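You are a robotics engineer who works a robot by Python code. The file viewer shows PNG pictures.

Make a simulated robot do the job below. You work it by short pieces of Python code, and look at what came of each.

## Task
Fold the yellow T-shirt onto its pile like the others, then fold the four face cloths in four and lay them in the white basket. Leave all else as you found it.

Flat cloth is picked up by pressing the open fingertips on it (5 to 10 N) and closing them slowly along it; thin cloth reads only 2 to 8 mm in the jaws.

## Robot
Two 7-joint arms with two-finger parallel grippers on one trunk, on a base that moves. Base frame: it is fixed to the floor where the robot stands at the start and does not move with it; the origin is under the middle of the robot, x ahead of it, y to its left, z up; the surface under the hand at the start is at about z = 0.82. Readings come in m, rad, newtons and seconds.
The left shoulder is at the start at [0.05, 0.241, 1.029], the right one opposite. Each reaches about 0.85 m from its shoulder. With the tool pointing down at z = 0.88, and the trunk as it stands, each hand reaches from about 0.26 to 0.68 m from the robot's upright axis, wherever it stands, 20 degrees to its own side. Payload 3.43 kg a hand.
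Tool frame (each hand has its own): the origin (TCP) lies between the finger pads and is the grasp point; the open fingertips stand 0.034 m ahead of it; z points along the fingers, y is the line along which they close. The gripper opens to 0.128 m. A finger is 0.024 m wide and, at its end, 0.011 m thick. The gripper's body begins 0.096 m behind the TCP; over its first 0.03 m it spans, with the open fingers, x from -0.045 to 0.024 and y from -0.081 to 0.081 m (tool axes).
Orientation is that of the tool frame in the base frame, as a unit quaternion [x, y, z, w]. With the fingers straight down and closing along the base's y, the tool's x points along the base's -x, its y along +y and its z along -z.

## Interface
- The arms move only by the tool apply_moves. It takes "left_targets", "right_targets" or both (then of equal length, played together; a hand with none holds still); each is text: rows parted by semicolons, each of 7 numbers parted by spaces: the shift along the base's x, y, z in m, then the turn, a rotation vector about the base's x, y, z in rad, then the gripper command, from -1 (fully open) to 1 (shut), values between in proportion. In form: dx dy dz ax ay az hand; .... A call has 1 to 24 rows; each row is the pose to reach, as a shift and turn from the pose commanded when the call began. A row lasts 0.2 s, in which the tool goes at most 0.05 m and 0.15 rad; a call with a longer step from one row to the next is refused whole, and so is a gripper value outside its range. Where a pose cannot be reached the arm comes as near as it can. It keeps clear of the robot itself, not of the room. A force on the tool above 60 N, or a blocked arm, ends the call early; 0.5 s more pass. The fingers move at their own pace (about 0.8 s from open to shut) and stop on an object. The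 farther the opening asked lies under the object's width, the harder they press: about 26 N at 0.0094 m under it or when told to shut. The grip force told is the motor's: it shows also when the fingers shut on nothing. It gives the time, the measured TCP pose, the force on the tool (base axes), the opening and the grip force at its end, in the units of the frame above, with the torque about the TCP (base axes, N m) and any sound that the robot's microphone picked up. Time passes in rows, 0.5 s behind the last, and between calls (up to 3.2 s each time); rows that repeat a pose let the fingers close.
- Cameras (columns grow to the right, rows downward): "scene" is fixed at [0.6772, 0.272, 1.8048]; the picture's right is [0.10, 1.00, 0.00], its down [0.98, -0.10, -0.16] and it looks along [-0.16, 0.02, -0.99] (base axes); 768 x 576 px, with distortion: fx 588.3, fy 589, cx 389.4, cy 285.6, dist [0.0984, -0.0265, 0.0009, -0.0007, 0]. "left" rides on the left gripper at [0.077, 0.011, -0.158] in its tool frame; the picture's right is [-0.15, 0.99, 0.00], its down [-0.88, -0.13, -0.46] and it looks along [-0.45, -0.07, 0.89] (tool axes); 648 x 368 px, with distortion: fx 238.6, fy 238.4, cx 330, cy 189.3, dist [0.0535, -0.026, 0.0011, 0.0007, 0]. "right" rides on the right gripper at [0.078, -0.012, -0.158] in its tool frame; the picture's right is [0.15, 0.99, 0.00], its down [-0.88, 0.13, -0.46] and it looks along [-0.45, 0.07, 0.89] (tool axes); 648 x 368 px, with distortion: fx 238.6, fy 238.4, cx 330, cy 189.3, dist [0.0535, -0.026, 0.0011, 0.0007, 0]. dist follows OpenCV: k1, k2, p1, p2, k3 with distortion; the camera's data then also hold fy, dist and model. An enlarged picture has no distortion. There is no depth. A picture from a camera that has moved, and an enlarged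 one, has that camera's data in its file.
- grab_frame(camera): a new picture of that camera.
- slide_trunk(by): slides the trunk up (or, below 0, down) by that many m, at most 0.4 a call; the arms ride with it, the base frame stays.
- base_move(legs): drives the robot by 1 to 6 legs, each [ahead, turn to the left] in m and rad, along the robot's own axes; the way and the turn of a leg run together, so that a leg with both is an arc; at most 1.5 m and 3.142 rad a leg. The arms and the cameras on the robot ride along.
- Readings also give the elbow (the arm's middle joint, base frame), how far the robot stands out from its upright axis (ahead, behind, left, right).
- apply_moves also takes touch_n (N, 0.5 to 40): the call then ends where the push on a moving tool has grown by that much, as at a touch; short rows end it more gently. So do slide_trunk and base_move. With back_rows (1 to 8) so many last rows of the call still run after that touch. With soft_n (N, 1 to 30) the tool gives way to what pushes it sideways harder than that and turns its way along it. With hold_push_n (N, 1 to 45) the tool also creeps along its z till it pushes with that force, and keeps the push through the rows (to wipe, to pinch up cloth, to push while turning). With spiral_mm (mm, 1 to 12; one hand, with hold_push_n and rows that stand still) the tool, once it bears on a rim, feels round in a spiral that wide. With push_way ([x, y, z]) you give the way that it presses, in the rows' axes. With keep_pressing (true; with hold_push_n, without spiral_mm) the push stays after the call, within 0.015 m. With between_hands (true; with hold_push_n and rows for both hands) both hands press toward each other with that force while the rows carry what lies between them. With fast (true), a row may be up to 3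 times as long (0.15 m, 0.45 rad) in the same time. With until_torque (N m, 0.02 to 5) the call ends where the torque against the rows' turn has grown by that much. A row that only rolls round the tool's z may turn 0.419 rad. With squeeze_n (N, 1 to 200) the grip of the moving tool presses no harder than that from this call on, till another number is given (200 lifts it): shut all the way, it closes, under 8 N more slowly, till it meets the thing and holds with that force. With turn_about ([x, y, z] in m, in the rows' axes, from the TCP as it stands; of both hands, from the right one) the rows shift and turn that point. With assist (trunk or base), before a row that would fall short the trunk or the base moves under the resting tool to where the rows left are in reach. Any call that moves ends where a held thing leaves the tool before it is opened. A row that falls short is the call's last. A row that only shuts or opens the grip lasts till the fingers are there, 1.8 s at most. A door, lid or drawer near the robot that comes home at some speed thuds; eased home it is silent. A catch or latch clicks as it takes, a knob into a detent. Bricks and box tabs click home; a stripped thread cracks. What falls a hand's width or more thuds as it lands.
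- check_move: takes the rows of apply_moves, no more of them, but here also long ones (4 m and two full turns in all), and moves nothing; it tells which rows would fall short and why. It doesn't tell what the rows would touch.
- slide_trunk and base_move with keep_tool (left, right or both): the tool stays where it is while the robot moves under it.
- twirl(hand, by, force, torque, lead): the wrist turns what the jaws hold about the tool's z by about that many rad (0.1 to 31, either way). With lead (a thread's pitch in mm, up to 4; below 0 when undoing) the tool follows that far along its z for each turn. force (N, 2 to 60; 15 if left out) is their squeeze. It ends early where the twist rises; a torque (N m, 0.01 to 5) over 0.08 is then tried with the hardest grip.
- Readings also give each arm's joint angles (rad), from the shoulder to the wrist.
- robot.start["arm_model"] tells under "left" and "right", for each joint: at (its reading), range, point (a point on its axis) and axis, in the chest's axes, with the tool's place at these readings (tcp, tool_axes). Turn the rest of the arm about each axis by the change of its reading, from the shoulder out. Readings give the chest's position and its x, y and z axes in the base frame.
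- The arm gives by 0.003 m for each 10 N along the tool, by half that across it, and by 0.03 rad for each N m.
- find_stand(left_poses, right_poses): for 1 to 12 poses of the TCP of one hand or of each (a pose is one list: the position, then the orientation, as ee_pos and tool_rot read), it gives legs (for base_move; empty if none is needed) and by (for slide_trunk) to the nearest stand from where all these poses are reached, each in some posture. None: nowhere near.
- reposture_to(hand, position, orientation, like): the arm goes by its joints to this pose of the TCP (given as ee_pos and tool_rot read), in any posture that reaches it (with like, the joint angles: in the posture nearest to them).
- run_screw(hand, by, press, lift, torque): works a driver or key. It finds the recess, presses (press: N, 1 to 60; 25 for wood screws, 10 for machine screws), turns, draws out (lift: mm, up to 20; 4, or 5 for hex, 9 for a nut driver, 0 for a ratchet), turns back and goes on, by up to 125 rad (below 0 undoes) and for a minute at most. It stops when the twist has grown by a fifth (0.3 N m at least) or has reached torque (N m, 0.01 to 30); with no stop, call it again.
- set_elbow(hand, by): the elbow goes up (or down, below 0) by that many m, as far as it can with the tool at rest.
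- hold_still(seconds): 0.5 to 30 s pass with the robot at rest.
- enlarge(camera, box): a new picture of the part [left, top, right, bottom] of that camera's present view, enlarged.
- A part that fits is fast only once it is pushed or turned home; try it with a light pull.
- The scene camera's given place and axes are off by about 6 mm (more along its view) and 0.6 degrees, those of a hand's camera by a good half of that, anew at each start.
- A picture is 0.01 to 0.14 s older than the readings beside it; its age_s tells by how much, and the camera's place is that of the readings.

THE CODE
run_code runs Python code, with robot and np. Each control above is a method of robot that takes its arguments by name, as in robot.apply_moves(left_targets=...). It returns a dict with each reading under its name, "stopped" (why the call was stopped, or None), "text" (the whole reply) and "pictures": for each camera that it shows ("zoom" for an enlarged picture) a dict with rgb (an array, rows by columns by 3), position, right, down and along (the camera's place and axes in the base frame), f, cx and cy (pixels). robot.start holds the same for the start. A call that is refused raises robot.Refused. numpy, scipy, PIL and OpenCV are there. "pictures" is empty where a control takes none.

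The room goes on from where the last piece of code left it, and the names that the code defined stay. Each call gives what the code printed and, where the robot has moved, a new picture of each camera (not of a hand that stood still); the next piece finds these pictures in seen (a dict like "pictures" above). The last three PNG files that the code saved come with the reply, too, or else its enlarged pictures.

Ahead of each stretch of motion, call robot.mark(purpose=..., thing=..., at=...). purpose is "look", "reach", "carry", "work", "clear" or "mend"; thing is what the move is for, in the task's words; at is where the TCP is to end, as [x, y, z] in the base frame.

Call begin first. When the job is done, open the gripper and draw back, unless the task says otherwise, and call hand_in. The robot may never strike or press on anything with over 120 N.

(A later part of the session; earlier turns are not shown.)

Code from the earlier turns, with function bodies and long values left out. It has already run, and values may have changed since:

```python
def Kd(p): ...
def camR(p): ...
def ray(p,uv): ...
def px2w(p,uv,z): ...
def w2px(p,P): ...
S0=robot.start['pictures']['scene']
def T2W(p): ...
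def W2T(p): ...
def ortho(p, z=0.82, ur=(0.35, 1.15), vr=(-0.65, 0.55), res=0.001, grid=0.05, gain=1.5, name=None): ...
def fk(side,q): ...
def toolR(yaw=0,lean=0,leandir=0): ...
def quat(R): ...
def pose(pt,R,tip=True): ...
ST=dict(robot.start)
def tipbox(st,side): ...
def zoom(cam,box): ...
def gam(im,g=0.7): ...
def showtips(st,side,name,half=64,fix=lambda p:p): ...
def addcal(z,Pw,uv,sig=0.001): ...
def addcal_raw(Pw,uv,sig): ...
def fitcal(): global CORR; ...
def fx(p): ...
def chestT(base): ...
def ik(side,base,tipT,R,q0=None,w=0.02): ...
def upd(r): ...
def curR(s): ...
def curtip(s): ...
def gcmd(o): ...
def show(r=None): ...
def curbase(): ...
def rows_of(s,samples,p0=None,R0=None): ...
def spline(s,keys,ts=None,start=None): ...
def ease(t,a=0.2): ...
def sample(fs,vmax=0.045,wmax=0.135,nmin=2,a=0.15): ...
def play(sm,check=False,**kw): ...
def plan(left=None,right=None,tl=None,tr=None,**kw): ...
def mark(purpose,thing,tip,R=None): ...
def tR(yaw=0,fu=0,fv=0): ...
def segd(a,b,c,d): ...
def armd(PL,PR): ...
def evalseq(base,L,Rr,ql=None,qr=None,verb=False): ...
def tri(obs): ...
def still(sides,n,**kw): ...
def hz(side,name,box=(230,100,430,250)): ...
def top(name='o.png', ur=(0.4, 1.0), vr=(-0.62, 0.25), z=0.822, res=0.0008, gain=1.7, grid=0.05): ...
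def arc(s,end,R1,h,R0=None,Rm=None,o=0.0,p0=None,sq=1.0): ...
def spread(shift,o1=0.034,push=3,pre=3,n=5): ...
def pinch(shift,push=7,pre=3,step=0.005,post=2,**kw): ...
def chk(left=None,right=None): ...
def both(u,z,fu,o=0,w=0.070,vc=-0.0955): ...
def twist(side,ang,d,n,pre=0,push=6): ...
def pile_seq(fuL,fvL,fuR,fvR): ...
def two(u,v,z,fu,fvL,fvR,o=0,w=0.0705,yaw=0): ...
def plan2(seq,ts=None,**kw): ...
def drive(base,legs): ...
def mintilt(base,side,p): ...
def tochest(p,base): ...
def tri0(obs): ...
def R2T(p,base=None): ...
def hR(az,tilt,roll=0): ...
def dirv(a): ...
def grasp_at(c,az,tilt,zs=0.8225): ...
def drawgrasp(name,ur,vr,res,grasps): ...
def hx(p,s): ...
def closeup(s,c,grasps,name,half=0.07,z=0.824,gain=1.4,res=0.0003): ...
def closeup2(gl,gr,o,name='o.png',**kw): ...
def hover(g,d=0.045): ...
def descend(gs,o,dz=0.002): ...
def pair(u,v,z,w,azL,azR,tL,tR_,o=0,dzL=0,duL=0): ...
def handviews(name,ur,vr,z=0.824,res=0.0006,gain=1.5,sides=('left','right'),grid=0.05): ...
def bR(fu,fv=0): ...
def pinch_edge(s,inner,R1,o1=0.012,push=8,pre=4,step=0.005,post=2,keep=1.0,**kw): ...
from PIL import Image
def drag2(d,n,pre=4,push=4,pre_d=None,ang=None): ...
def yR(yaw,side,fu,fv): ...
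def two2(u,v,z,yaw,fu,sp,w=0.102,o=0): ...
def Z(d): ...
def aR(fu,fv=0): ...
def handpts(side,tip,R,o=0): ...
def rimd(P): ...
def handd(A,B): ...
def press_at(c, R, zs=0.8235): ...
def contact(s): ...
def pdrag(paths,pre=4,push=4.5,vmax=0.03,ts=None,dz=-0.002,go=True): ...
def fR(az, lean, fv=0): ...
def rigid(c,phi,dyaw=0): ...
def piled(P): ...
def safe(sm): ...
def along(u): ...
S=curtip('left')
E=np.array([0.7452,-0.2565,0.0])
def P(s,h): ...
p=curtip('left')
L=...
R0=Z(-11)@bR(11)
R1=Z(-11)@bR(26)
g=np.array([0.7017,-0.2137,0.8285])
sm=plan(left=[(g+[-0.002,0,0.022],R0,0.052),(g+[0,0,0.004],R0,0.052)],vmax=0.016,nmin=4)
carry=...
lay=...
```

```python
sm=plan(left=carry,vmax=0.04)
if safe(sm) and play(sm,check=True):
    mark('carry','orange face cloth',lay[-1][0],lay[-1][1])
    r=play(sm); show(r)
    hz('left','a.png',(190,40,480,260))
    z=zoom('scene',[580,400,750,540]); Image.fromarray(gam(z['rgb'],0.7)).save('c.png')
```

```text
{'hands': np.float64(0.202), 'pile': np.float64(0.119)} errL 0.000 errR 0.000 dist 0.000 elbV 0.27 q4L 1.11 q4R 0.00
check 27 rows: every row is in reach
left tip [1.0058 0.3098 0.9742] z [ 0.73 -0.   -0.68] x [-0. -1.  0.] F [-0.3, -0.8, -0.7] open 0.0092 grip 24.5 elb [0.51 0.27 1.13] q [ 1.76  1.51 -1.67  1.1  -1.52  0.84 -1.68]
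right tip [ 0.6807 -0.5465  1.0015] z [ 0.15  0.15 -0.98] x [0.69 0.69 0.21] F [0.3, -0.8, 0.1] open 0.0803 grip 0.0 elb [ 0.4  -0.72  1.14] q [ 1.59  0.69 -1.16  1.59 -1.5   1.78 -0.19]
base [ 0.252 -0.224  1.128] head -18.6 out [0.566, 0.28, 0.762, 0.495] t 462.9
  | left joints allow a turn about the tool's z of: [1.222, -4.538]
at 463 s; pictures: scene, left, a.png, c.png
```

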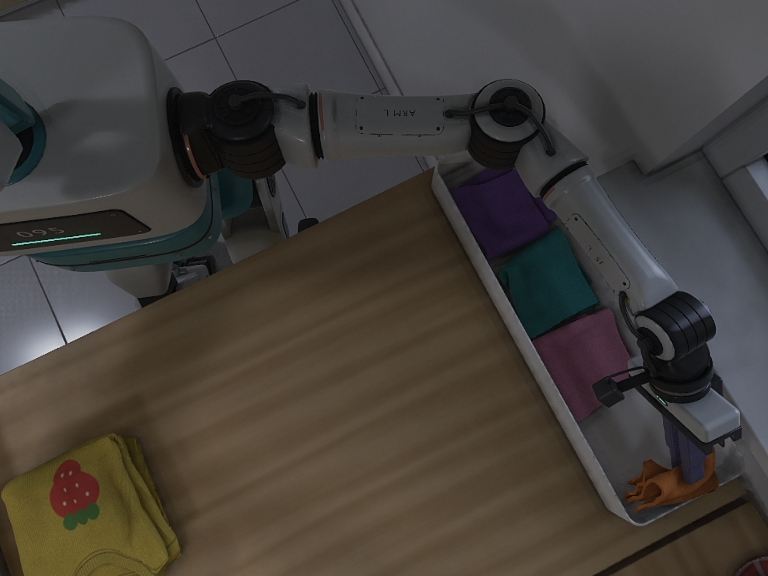

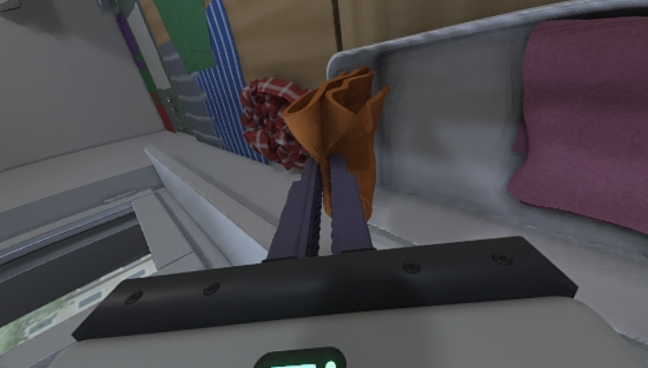

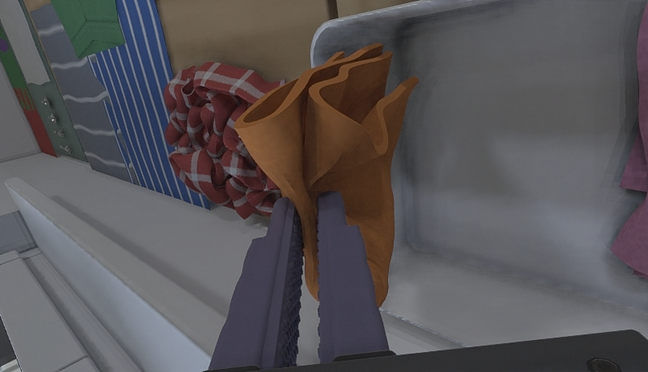

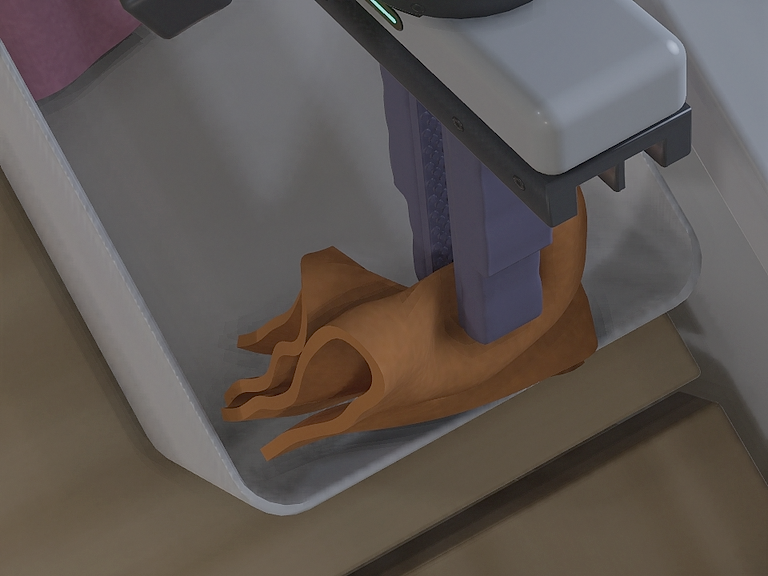

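```python
zs=fx(z); tp=curtip('left')
for name,uv in [('spine end',(590,358)),('spine end 2',(577,368)),('L1 corner',(263,455)),('L2/3',(224,415)),('L4',(238,345)),('tube b',(333,249))]:
    print(name,[(zz,W2T(px2w(zs,[uv],zz))[0][:2].round(3).tolist(),round(float(np.linalg.norm(W2T(px2w(zs,[uv],zz))[0]-tp)),3)) for zz in (0.87,0.89,0.91,0.93)])
print('rim',W2T(px2w(zs,[(400,468),(600,350),(640,330)],0.925)).round(3))
zl=hx(zoom('left',(190,40,480,260)),'left')
for a,b in [((417,78),(238,345)),((380,45),(224,415)),((342,52),(263,455))]: print(tri([(zl,a),(zs,b)]).round(3))
```

```text
spine end [(0.87, [1.075, 0.37], 0.139), (0.89, [1.068, 0.362], 0.117), (0.91, [1.06, 0.355], 0.095), (0.93, [1.053, 0.347], 0.075)]
spine end 2 [(0.87, [1.076, 0.364], 0.137), (0.89, [1.069, 0.356], 0.115), (0.91, [1.061, 0.349], 0.093), (0.93, [1.054, 0.341], 0.072)]
L1 corner [(0.87, [1.051, 0.246], 0.13), (0.89, [1.044, 0.241], 0.115), (0.91, [1.037, 0.236], 0.103), (0.93, [1.03, 0.231], 0.094)]
L2/3 [(0.87, [1.032, 0.241], 0.128), (0.89, [1.026, 0.236], 0.114), (0.91, [1.02, 0.231], 0.103), (0.93, [1.013, 0.226], 0.095)]
L4 [(0.87, [1.014, 0.258], 0.117), (0.89, [1.008, 0.252], 0.102), (0.91, [1.001, 0.247], 0.09), (0.93, [0.995, 0.242], 0.082)]
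tube b [(0.87, [1.0, 0.306], 0.104), (0.89, [0.994, 0.3], 0.086), (0.91, [0.988, 0.293], 0.069), (0.93, [0.983, 0.287], 0.055)]
rim [[1.057 0.272 0.925]
 [1.054 0.353 0.925]
 [1.055 0.369 0.925]]
[1.015 0.259 0.866]
[1.028 0.237 0.883]
[1.039 0.237 0.905]
at 463 s; pictures: 672_zoom.png
```

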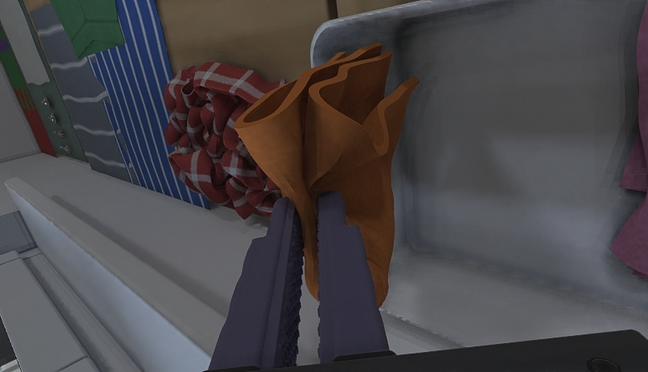

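```python
L=[(np.array([0.978,0.310,0.970]),bR(44),0),(np.array([0.980,0.310,0.948]),bR(41),0)]
sm=plan(left=L,vmax=0.015)
if play(sm,check=True):
    r=play(sm); show(r)
    zl=hx(hz('left','a.png',(190,40,480,260)),'left')
    z=zoom('scene',[570,390,740,530]); Image.fromarray(gam(z['rgb'],0.7)).save('c.png'); zs=fx(z)
```

```text
check 4 rows: every row is in reach
left tip [0.9812 0.3074 0.9485] z [ 0.66  0.   -0.75] x [ 0. -1. -0.] F [0.4, -0.2, -0.1] open 0.0093 grip 24.3 elb [0.51 0.27 1.13] q [ 1.74  1.53 -1.66  1.15 -1.55  0.92 -1.64]
right tip [ 0.6806 -0.5465  1.0016] z [ 0.15  0.15 -0.98] x [0.69 0.69 0.21] F [0.1, 0.7, 1.2] open 0.0803 grip 0.0 elb [ 0.4  -0.72  1.14] q [ 1.59  0.69 -1.16  1.59 -1.5   1.78 -0.19]
base [ 0.252 -0.224  1.128] head -18.6 out [0.566, 0.28, 0.755, 0.496] t 464.4
  | left joints allow a turn about the tool's z of: [1.222, -4.538]
at 465 s; pictures: scene, left, a.png, c.png
```

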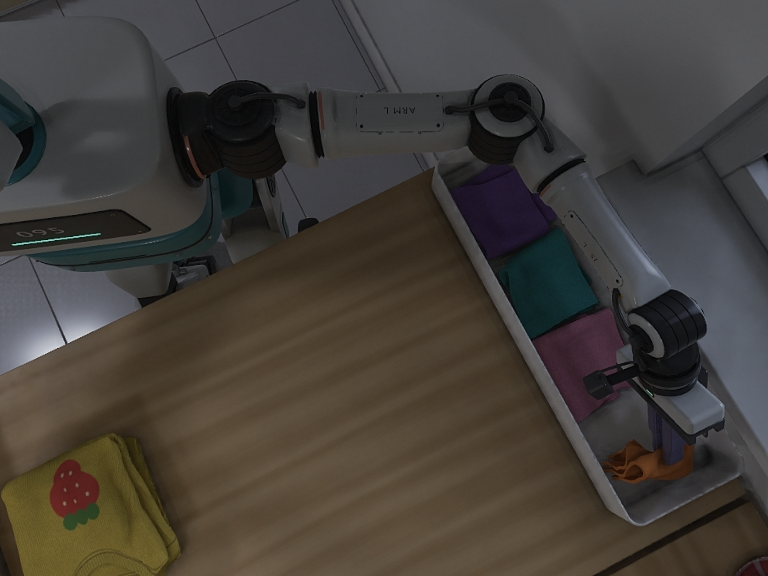

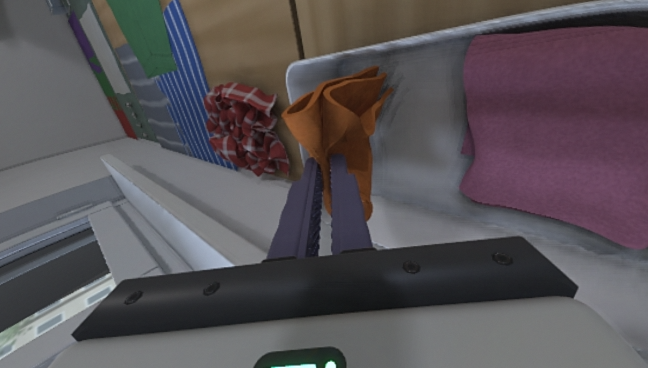

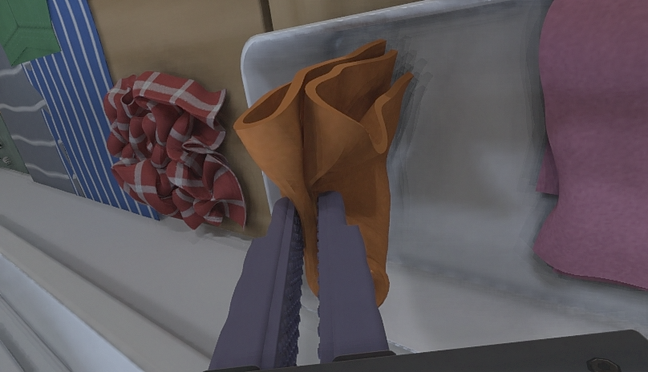

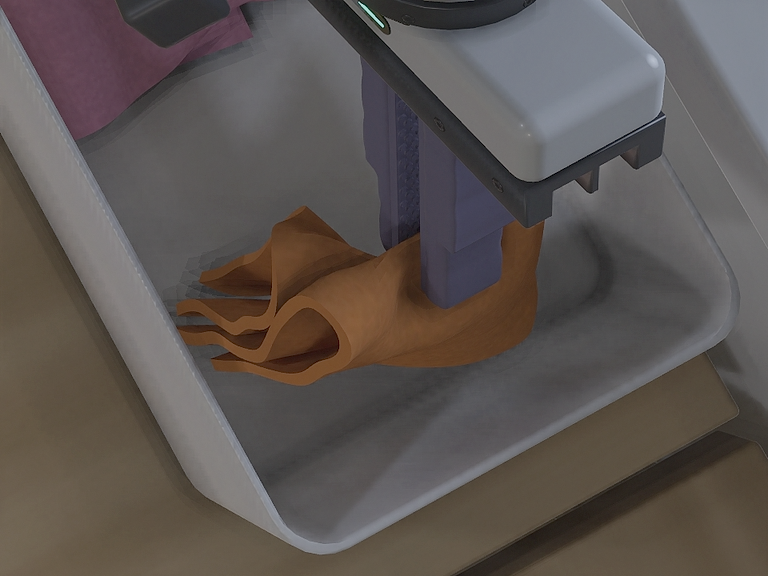

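```python
lay=[(np.array([1.008,0.313,0.947]),bR(42),0),(np.array([1.028,0.314,0.941]),bR(42),0),(np.array([1.022,0.314,0.922]),bR(42),0),(np.array([1.0,0.314,0.899]),bR(40),0),(np.array([0.974,0.314,0.876]),bR(38),0),(np.array([0.953,0.314,0.857]),bR(35),0),(np.array([0.943,0.314,0.846]),bR(33),0)]
sm=plan(left=lay,vmax=0.016)
if play(sm,check=True):
    r=play(sm); show(r)
    zl=hx(hz('left','a.png',(170,40,460,260)),'left')
    top('c.png',ur=(0.84,1.08),vr=(0.18,0.46),res=0.0004,z=0.835)
```

```text
check 16 rows: every row is in reach
left tip [0.9443 0.3128 0.8458] z [ 0.54 -0.   -0.84] x [-0. -1.  0.] F [-0.7, 0.9, -1.2] open 0.0092 grip 24.4 elb [0.5  0.27 1.13] q [ 1.51  1.53 -1.7   1.14 -1.44  0.83 -1.68]
right tip [ 0.6806 -0.5466  1.0015] z [ 0.15  0.15 -0.98] x [0.69 0.69 0.21] F [-0.4, -0.3, 0.2] open 0.0803 grip 0.1 elb [ 0.4  -0.72  1.14] q [ 1.59  0.69 -1.16  1.59 -1.5   1.78 -0.19]
base [ 0.252 -0.224  1.128] head -18.6 out [0.566, 0.28, 0.754, 0.496] t 469.1
  | left joints allow a turn about the tool's z of: [1.222, -4.538]
at 469 s; pictures: scene, left, a.png, c.png
```

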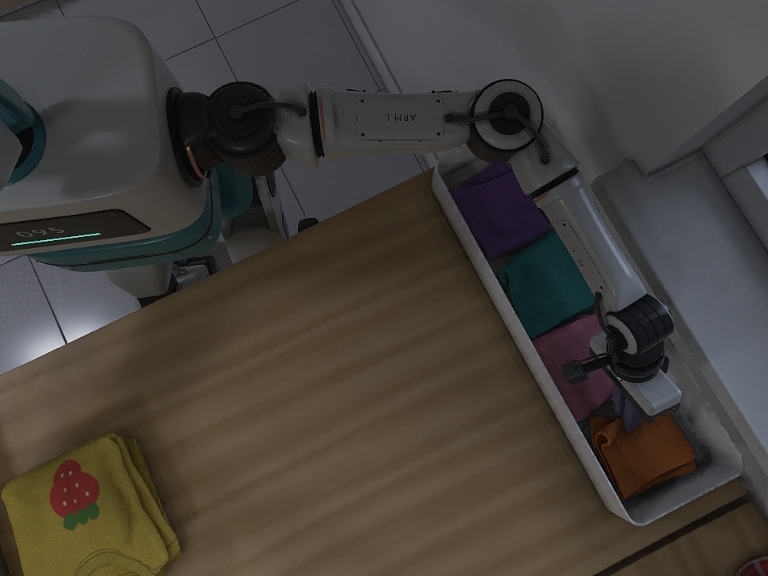

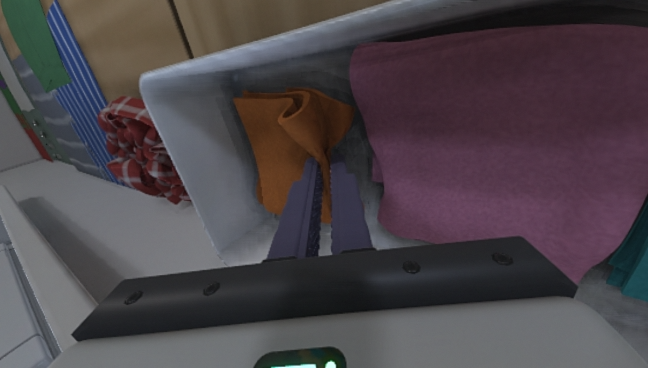

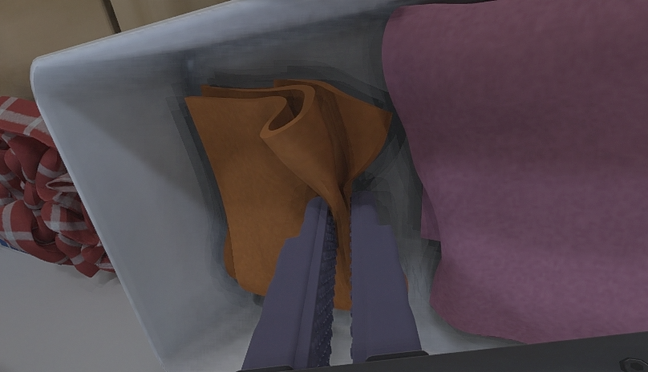

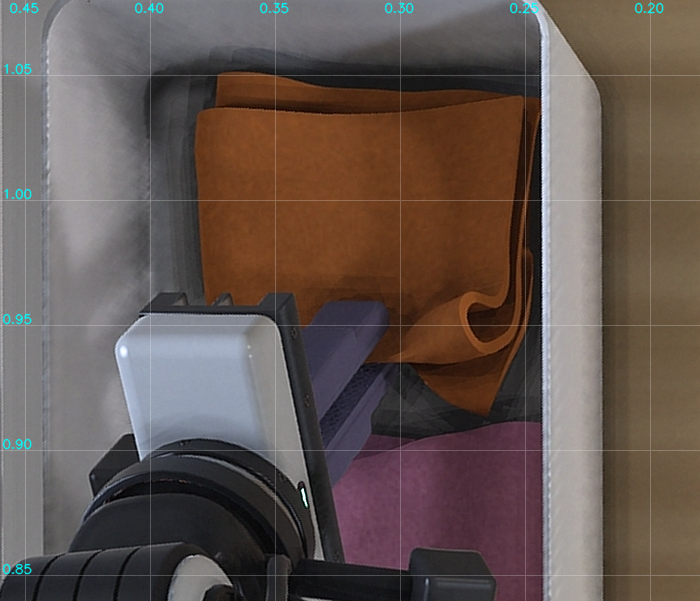

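```python
p=curtip('left'); R=curR('left')
L=[(p+[-0.002,0,0.003],bR(28),0.032),(p+[-0.018,-0.002,0.011],bR(24),0.032),(p+[-0.040,-0.004,0.026],bR(22),0.032),(p+[-0.048,-0.006,0.075],bR(22),0.032)]
sm=plan(left=L,tl=[0.28,0.5,0.72,1],a=0.1,nmin=11)
if play(sm,check=True):
    mark('clear','orange face cloth',L[-1][0],L[-1][1])
    r=play(sm); show(r)
    zl=hx(hz('left','a.png',(150,40,440,260)),'left')
    top('c.png',ur=(0.84,1.08),vr=(0.18,0.46),res=0.0004,z=0.835)
```

```text
check 11 rows: every row is in reach
left tip [0.8978 0.3087 0.9207] z [ 0.38  0.   -0.93] x [ 0. -1. -0.] F [-0.1, -0.3, 0.6] open 0.0322 grip 0.1 elb [0.5  0.28 1.13] q [ 1.67  1.56 -1.52  1.18 -1.61  1.32 -1.62]
right tip [ 0.6806 -0.5466  1.0015] z [ 0.15  0.15 -0.98] x [0.69 0.69 0.21] F [-0.2, -0.4, -0.3] open 0.0803 grip 0.0 elb [ 0.4  -0.72  1.14] q [ 1.59  0.69 -1.16  1.59 -1.5   1.78 -0.19]
base [ 0.252 -0.224  1.128] head -18.6 out [0.566, 0.28, 0.743, 0.496] t 471.7
  | left joints allow a turn about the tool's z of: [1.396, -4.538]
at 472 s; pictures: scene, left, a.png, c.png
```

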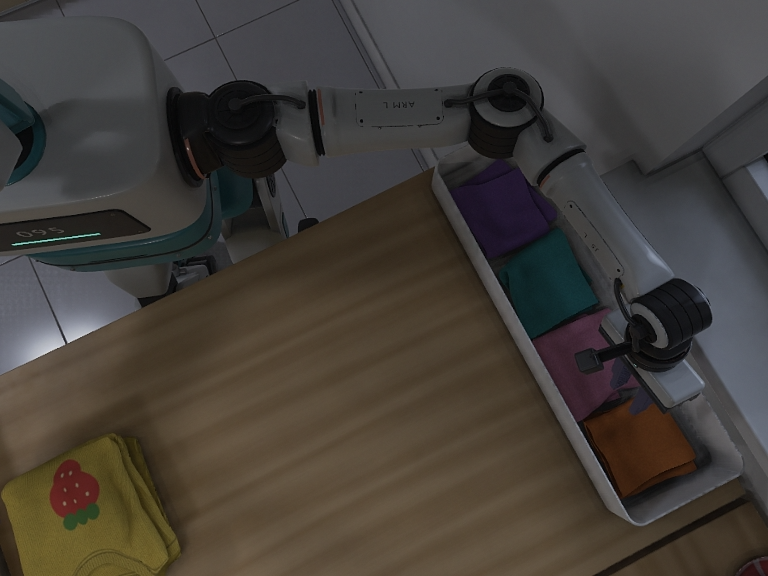

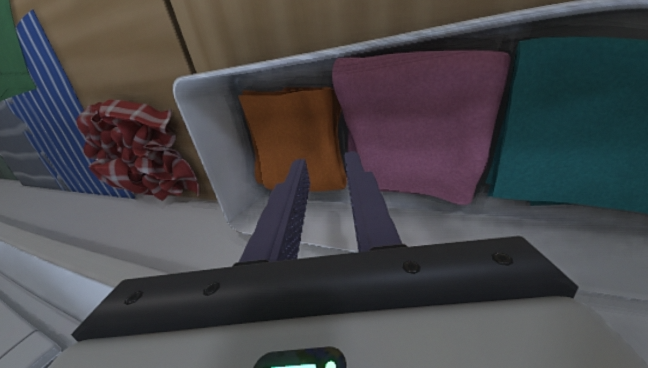

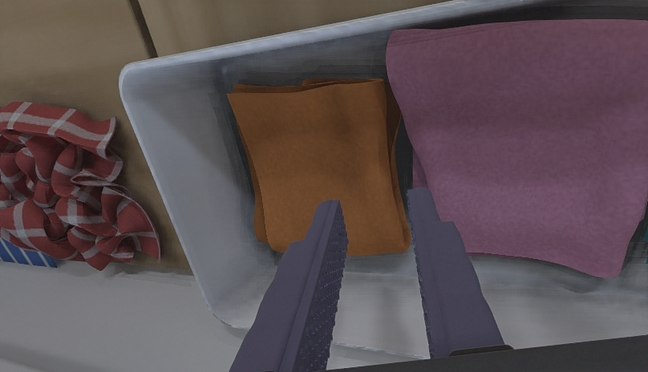

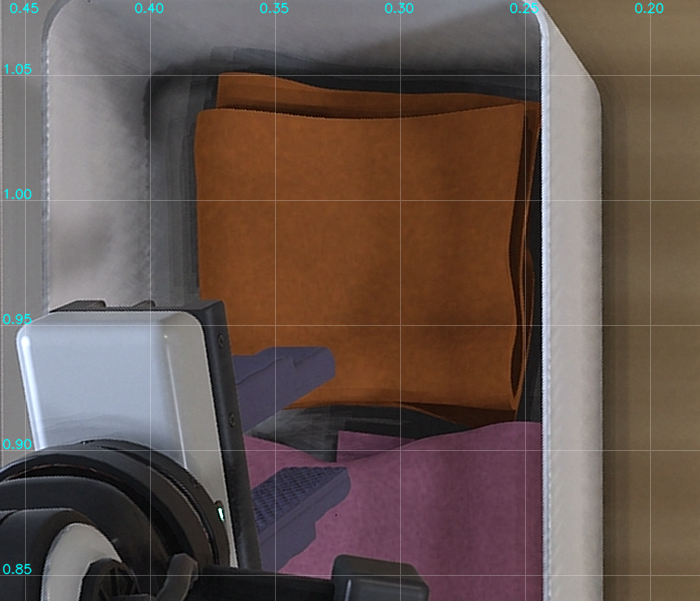

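```python
top('a.png',ur=(0.44,0.66),vr=(0.2,0.42),res=0.00025,z=0.835,gain=2.6,grid=0.02)
top('b.png',ur=(0.55,0.87),vr=(-0.63,-0.33),res=0.0004,z=0.885,gain=1.6)
pr=hx(robot.grab_frame(camera='right')['pictures']['right'],'right')
zz=hx(zoom('right',(190,0,430,210)),'right'); ortho(zz,z=0.885,ur=(0.55,0.87),vr=(-0.63,-0.33),res=0.0004,gain=1.4,name='c.png',grid=0.05)
```

```text
at 472 s; pictures: a.png, b.png, c.png
```

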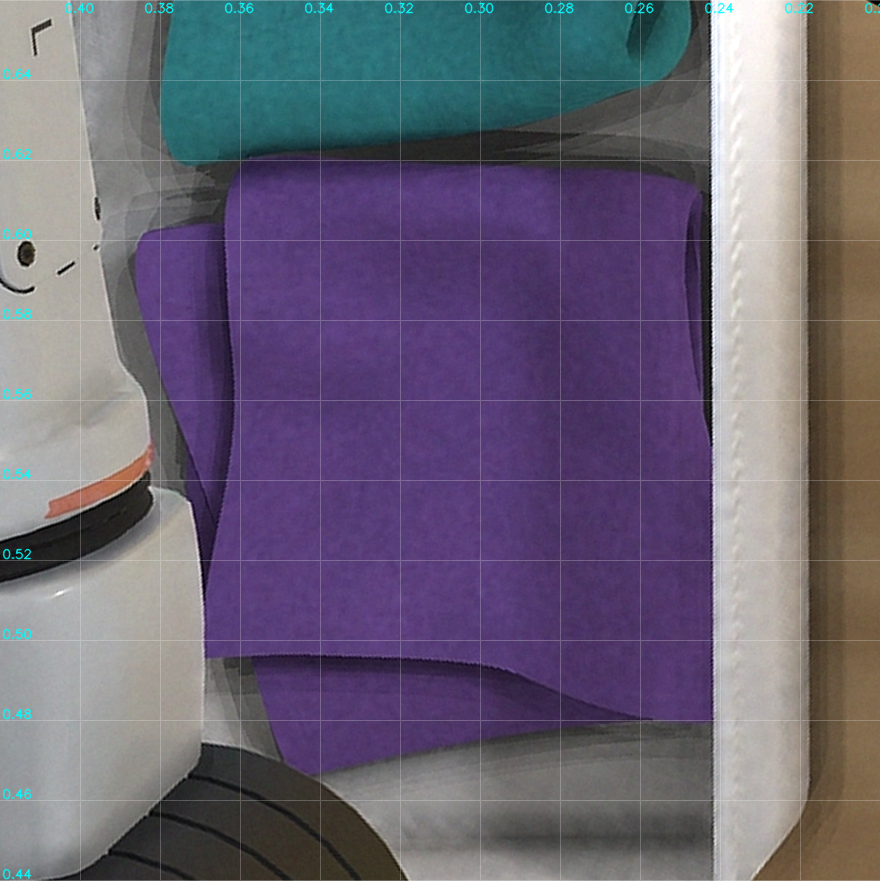

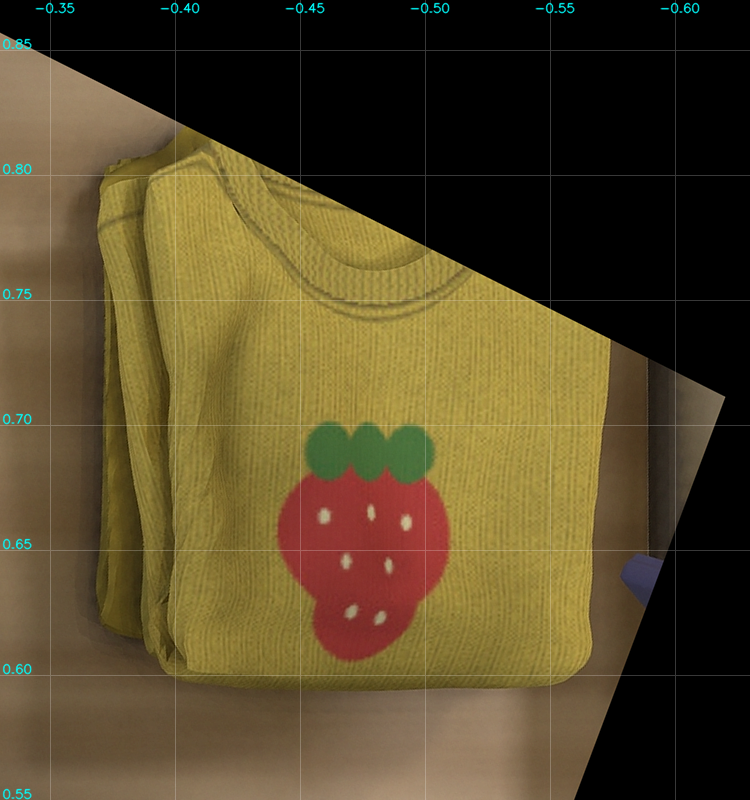

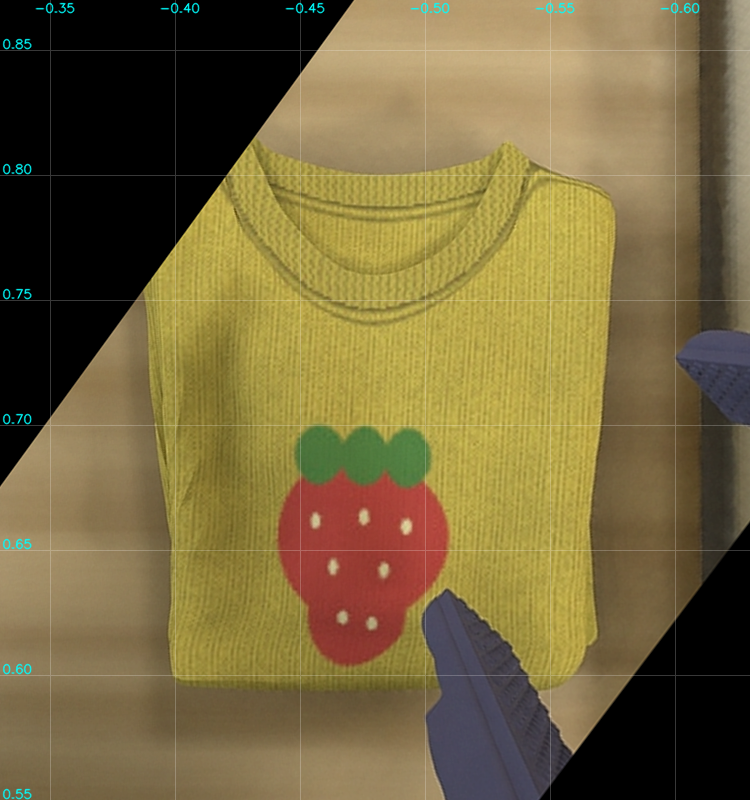

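```python
L=[(np.array([0.885,0.295,0.985]),bR(23),0.045),(np.array([0.83,0.14,1.02]),Z(15)@bR(20),0.08),(np.array([0.77,-0.06,1.02]),Z(30)@bR(12),0.10)]
sm=plan(left=L)
if safe(sm) and play(sm,check=True):
    mark('clear','white basket',L[-1][0],L[-1][1])
    r=play(sm); show(r)
    top('a.png',ur=(0.42,1.10),vr=(0.17,0.47),res=0.0006,z=0.835,gain=2.2)
    p0=S0['rgb']; p1=robot.grab_frame(camera='scene')['pictures']['scene']['rgb']
    Image.fromarray(np.hstack([gam(p0,0.7),gam(p1,0.7)])).save('b.png')
```

```text
{'hands': np.float64(0.309), 'pile': np.float64(0.297)} errL 0.000 errR 0.000 dist 0.000 elbV 0.28 q4L 1.19 q4R 0.00
check 14 rows: every row is in reach
left tip [ 0.7681 -0.061   1.0224] z [ 0.19  0.1  -0.98] x [ 0.5  -0.87  0.  ] F [1.0, -0.1, -0.6] open 0.1 grip 0.1 elb [0.61 0.18 1.2 ] q [ 1.98  1.03 -1.56  1.92 -1.46  1.88  0.14]
right tip [ 0.6807 -0.5464  1.0016] z [ 0.15  0.15 -0.98] x [0.69 0.69 0.21] F [-0.2, -0.1, 0.3] open 0.0803 grip 0.0 elb [ 0.4  -0.72  1.14] q [ 1.58  0.68 -1.15  1.59 -1.5   1.79 -0.19]
base [ 0.252 -0.224  1.128] head -18.6 out [0.566, 0.28, 0.559, 0.495] t 475.0
  | left joints allow a turn about the tool's z of: [3.142, -2.793]
at 475 s; pictures: scene, left, a.png, b.png
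```

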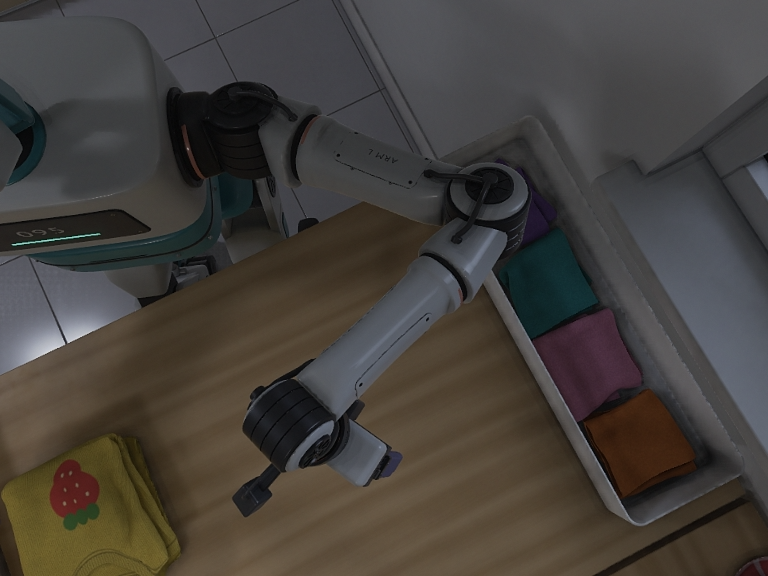

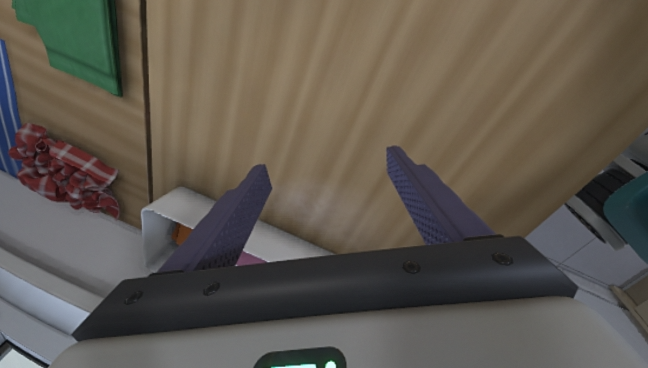

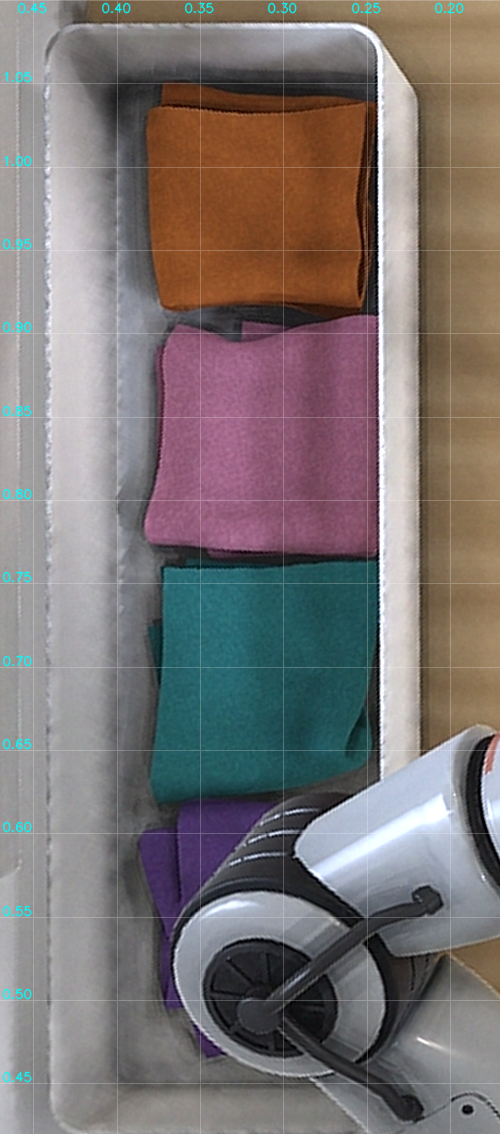

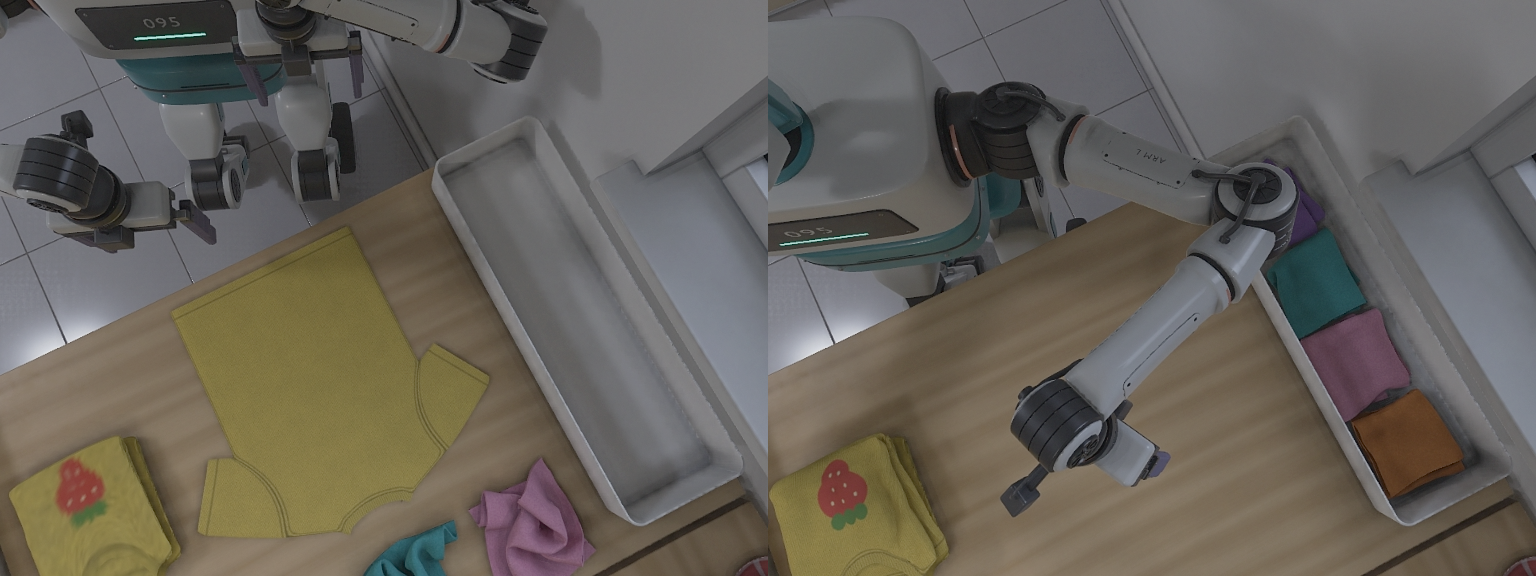

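Request:
hand_in()

```text
Handed in.
```

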